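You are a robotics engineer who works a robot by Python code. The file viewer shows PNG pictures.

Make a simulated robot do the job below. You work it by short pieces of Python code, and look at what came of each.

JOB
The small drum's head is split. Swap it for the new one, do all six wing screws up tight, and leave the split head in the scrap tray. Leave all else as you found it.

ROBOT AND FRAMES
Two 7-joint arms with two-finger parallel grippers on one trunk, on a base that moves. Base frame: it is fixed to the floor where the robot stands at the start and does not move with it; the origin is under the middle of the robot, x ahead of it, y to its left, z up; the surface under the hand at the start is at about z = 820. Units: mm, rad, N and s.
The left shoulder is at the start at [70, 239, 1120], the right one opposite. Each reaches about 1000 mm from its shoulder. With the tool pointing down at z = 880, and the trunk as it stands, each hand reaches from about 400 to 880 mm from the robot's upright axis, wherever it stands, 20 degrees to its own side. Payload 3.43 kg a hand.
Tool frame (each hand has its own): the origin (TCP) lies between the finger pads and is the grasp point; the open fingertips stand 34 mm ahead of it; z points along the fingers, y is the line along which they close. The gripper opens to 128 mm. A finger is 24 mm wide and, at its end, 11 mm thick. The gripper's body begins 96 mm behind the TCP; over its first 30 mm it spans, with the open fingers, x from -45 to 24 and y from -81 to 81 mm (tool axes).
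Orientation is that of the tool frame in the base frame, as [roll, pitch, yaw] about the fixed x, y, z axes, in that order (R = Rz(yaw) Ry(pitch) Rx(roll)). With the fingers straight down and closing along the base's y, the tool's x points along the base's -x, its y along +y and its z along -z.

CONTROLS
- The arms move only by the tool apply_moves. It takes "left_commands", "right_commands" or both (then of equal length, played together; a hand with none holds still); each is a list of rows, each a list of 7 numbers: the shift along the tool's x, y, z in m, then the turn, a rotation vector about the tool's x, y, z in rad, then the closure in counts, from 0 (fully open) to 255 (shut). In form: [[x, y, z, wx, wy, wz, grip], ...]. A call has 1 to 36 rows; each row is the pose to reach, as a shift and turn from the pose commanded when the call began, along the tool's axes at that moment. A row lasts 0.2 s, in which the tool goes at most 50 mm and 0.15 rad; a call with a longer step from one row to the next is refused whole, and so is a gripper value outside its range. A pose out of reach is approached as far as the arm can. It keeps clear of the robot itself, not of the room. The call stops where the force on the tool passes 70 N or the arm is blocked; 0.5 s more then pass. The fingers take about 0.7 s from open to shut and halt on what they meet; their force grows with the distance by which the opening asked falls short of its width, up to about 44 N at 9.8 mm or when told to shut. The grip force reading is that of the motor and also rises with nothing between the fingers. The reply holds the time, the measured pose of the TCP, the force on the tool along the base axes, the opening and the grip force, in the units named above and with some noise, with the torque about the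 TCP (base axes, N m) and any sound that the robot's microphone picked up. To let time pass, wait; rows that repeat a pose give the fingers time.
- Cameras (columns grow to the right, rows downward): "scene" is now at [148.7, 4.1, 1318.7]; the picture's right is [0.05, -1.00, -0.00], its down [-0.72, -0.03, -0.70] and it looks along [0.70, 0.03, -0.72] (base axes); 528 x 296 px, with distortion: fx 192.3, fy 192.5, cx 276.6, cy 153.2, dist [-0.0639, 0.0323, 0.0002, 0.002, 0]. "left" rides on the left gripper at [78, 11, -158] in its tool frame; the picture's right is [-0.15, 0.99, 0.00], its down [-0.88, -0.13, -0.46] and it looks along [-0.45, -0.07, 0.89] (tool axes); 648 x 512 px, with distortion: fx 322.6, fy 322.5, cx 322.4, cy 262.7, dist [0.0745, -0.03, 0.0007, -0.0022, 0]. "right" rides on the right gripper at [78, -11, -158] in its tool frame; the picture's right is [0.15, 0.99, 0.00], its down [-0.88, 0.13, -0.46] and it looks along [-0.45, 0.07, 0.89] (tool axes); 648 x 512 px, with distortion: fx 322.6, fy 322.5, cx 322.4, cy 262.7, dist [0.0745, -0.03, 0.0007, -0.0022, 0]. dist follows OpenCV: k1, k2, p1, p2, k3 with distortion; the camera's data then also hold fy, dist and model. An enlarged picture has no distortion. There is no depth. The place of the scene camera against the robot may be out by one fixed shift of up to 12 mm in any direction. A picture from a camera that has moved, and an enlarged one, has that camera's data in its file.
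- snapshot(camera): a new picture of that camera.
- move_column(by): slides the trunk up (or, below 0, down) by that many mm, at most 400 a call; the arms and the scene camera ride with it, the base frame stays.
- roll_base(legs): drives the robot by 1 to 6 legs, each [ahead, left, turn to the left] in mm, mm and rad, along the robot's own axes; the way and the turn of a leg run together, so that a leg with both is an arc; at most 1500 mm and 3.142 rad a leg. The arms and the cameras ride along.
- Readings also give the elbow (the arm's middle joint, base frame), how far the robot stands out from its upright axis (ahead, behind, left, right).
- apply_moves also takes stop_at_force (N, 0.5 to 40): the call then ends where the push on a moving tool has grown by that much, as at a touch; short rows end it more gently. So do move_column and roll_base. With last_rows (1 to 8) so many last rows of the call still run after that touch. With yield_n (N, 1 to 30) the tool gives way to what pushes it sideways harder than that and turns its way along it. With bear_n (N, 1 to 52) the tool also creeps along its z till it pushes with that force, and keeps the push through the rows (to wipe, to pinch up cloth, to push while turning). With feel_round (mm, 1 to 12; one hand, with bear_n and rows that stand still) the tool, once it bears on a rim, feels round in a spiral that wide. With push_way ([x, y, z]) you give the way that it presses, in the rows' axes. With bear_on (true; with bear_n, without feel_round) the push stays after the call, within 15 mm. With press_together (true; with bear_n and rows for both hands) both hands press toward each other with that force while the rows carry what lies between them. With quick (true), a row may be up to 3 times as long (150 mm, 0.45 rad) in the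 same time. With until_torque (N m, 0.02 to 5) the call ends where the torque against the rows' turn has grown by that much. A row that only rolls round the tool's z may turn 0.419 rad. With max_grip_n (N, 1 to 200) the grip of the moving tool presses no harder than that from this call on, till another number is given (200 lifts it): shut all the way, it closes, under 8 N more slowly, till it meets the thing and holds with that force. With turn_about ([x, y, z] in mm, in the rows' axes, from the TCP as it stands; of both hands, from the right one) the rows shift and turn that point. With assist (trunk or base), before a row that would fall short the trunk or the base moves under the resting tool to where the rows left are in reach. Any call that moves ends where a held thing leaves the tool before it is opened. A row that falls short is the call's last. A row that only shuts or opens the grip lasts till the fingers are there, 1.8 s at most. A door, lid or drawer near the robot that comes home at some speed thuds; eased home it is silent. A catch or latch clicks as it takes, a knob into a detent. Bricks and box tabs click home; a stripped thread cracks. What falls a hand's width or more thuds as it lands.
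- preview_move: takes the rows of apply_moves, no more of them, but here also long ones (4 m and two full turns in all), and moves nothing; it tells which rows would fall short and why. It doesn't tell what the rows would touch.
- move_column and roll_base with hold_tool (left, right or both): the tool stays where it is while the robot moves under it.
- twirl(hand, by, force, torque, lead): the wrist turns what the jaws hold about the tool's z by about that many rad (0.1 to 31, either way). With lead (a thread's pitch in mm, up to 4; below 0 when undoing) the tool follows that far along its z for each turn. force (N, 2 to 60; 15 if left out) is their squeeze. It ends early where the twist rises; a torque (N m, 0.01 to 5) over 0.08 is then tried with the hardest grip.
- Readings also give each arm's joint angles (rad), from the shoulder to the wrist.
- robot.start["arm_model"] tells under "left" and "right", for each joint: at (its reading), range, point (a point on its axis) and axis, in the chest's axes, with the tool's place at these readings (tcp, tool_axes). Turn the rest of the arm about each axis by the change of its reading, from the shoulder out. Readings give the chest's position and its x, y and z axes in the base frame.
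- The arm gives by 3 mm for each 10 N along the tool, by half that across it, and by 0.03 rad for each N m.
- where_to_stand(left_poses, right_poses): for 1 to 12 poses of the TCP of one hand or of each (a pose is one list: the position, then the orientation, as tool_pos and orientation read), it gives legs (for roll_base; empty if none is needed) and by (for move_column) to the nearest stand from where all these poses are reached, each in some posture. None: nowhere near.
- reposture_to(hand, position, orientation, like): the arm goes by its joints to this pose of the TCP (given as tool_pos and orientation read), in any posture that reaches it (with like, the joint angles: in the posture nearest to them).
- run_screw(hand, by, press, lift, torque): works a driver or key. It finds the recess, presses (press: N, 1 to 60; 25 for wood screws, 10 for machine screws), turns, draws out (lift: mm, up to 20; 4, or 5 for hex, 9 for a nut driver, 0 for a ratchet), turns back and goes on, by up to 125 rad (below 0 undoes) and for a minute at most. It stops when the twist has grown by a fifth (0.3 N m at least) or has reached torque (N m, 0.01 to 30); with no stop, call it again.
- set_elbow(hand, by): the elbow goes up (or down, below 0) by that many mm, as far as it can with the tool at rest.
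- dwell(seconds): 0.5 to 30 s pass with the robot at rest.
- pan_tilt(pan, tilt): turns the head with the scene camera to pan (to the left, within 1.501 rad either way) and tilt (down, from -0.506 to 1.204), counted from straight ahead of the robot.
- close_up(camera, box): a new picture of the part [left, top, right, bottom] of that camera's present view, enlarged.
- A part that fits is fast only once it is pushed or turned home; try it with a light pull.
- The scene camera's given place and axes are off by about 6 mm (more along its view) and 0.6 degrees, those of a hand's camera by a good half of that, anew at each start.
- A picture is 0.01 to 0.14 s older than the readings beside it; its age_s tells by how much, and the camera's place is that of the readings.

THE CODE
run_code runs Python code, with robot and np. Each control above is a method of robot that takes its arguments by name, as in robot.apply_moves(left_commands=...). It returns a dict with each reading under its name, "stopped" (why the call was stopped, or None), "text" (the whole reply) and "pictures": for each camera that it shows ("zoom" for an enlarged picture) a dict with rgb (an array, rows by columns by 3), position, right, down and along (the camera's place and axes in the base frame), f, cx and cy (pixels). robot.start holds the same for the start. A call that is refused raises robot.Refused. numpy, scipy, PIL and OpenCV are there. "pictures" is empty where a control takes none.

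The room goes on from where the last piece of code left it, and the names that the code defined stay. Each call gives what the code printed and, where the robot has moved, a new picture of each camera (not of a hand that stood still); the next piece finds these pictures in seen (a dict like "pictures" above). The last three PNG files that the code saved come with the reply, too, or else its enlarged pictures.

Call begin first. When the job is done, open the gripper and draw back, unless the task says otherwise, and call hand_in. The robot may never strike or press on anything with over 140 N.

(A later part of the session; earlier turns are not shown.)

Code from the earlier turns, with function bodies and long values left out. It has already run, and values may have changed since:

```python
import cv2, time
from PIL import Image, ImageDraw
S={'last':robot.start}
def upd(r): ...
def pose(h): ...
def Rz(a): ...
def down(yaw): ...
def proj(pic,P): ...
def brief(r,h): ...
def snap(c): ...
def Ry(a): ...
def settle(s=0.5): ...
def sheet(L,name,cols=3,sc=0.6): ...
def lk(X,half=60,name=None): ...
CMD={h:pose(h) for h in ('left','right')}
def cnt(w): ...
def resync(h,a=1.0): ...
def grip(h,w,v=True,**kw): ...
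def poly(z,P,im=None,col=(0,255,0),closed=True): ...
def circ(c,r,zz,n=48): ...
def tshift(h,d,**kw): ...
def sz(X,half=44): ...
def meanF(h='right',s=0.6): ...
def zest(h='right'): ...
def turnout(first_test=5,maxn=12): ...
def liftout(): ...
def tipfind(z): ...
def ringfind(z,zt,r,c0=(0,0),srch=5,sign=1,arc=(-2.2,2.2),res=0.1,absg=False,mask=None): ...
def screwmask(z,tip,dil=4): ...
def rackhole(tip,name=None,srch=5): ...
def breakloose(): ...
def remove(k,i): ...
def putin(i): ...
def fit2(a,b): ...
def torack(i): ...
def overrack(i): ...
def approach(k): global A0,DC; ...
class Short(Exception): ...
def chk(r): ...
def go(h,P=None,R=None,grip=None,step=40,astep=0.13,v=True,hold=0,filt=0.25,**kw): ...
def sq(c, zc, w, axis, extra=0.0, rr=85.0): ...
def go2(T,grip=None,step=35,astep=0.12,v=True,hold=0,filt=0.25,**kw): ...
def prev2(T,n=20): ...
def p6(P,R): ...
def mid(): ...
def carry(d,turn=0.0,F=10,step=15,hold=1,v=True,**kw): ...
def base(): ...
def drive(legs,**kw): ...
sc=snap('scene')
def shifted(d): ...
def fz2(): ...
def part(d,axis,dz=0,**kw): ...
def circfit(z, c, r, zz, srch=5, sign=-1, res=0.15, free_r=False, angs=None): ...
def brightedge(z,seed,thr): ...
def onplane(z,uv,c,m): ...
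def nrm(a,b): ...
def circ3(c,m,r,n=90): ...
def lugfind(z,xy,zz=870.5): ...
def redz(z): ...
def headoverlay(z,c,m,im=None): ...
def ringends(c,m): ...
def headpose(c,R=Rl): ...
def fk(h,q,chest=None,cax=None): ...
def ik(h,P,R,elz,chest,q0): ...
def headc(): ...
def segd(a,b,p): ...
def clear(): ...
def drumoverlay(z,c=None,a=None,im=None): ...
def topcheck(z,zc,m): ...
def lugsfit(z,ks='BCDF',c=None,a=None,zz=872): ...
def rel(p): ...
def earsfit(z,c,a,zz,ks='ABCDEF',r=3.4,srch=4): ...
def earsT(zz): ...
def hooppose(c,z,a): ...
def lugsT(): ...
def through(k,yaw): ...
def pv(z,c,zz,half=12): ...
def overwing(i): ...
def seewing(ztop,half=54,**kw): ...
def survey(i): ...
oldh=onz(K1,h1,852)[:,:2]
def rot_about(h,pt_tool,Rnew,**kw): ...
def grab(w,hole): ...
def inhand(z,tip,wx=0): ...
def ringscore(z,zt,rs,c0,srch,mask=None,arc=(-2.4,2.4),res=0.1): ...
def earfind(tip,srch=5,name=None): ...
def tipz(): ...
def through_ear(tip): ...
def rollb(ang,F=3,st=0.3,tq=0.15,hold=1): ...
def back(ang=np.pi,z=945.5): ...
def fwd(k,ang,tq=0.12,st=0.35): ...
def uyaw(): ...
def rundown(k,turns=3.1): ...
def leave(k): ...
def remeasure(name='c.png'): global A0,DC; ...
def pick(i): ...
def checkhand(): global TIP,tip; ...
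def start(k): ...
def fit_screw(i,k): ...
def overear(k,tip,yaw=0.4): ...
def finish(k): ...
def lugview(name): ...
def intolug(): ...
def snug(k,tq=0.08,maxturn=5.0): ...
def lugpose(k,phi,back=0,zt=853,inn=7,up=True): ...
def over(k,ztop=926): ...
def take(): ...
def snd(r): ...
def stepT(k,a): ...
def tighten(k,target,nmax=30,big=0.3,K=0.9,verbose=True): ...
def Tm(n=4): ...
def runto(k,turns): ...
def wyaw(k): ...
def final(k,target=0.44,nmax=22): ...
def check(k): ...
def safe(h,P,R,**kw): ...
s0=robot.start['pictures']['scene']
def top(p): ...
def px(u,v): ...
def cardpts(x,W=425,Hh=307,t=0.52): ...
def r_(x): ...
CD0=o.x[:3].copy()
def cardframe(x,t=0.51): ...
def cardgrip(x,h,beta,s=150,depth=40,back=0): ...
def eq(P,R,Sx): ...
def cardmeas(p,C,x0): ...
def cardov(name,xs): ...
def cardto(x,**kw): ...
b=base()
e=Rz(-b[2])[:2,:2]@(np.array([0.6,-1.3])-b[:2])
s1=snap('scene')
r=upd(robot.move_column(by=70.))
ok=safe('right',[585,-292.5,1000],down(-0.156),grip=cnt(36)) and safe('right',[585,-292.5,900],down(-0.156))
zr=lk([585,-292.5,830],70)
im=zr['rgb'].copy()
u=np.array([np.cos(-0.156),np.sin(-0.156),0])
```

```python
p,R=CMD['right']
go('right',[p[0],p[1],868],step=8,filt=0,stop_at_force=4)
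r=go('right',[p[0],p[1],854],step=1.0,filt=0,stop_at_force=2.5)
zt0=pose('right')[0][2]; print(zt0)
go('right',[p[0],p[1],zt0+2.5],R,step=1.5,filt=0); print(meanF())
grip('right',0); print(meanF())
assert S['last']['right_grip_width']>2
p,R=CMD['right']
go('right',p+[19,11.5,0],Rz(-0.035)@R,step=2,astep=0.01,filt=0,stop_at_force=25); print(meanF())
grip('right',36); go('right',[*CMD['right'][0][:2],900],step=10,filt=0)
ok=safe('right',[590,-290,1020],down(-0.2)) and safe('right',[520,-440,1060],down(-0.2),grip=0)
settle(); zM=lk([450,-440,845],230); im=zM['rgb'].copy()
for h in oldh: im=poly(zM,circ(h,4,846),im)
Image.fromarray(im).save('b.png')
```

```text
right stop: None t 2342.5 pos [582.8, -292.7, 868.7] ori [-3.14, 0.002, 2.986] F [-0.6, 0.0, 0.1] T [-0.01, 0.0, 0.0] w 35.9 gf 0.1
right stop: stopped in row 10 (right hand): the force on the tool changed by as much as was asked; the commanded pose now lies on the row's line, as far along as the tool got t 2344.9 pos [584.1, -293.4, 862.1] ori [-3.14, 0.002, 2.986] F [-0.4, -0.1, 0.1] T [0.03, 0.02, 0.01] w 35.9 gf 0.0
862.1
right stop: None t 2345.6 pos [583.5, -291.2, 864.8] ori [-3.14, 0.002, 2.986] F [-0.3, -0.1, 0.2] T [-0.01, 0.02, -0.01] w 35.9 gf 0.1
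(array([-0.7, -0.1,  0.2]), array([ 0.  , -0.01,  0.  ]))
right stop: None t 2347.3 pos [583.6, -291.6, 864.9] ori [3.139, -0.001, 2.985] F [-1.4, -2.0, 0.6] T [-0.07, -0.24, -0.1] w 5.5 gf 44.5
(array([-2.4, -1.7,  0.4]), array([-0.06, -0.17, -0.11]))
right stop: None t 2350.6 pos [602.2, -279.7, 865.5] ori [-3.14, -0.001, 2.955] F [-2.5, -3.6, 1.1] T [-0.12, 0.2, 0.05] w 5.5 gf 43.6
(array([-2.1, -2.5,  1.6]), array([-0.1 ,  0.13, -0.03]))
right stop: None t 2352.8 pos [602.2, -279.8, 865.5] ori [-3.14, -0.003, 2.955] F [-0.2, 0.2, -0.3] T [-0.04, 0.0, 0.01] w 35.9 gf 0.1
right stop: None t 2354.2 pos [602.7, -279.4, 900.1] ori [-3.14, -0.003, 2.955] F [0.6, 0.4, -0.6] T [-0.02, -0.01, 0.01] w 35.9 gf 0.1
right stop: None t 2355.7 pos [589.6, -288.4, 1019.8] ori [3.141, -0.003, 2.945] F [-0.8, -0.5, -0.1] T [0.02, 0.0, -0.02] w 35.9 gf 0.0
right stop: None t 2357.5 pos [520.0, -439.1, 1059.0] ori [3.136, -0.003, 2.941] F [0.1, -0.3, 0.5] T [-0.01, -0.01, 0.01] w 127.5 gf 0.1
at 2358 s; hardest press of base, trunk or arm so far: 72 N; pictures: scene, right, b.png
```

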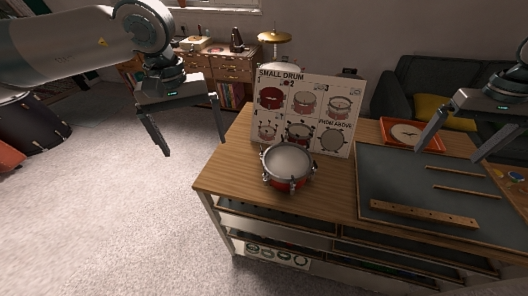

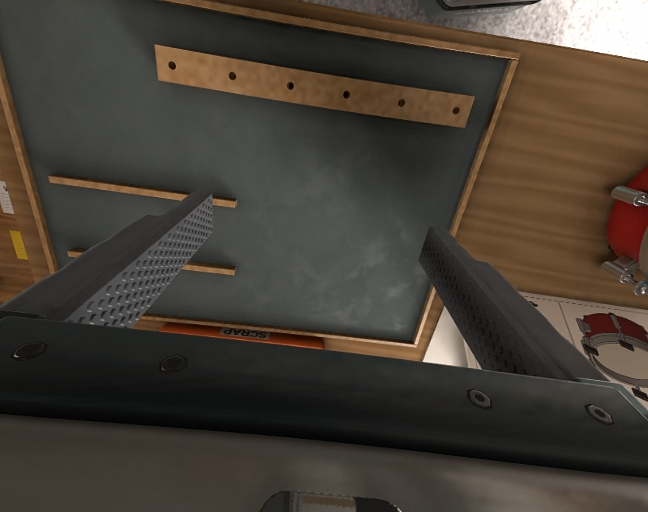

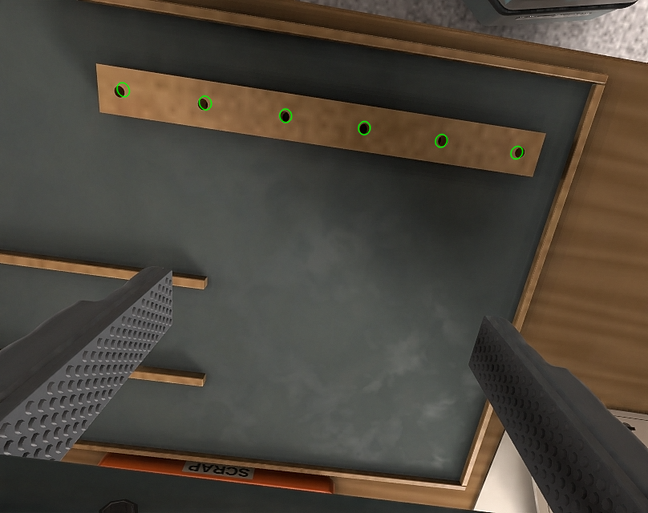

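```python
ok=safe('right',[480,-420,1110],down(-0.3)); settle()
a=sz([598,-20,880],42); b=sz([842,-581,840],42)
upd(robot.pan_tilt(pan=-0.7,tilt=0.8)); c=snap('scene'); upd(robot.pan_tilt(pan=0.047,tilt=0.796)); settle(); d=snap('scene')
sheet([a,b,c,d],'a.png',cols=2,sc=1)
Image.fromarray(cv2.resize(sc['rgb'],None,fx=2,fy=2,interpolation=cv2.INTER_CUBIC)).save('b.png')
print(S['last']['left_grip_width'],S['last']['right_grip_width'],S['last']['text'][-90:])
```

```text
right stop: None t 2359.1 pos [480.0, -419.9, 1110.2] ori [3.141, -0.001, 2.839] F [0.2, -0.8, -0.3] T [0.0, 0.02, 0.02] w 127.5 gf 0.0
128.0 127.5 pan, tilt: [0.049, 0.796]
hardest press of base, trunk or arm so far: 72 N
stops so far: 1
at 2363 s; hardest press of base, trunk or arm so far: 72 N; pictures: scene, right, a.png, b.png
```

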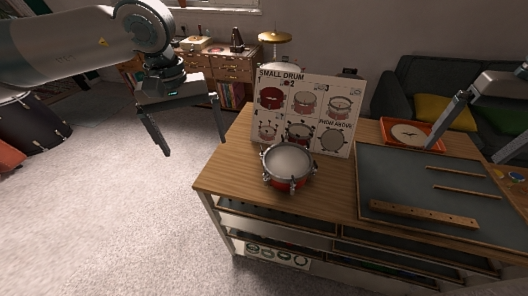

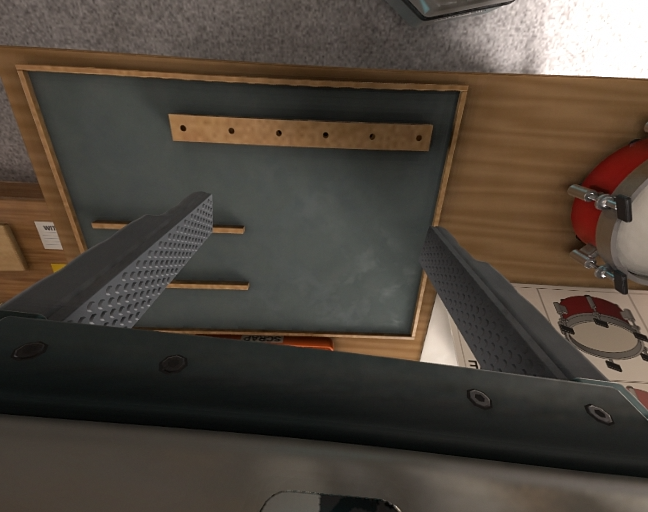

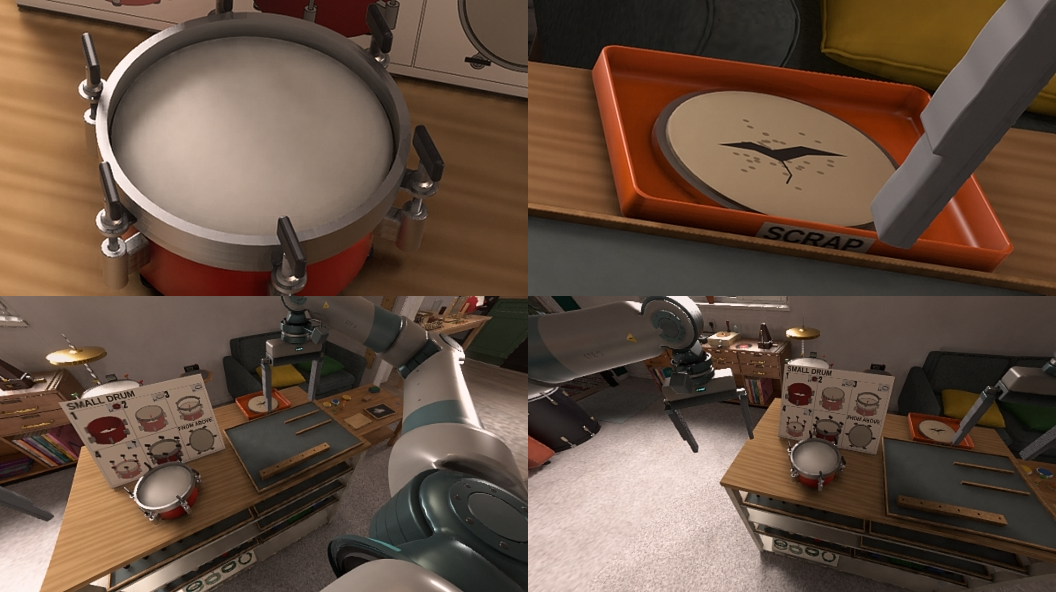

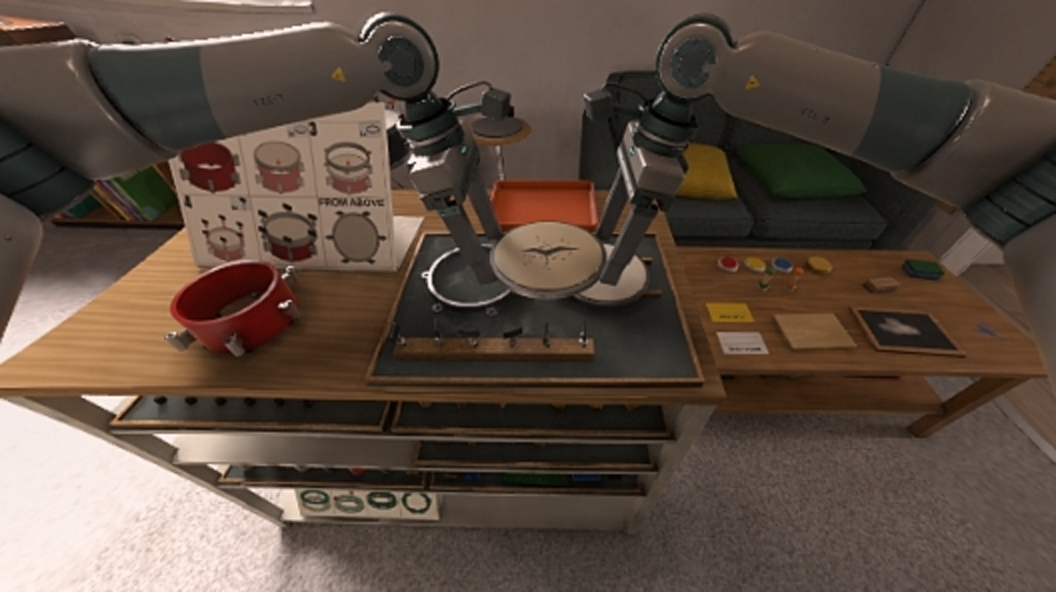

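Request:
hand_in()

```text
Handed in.
```

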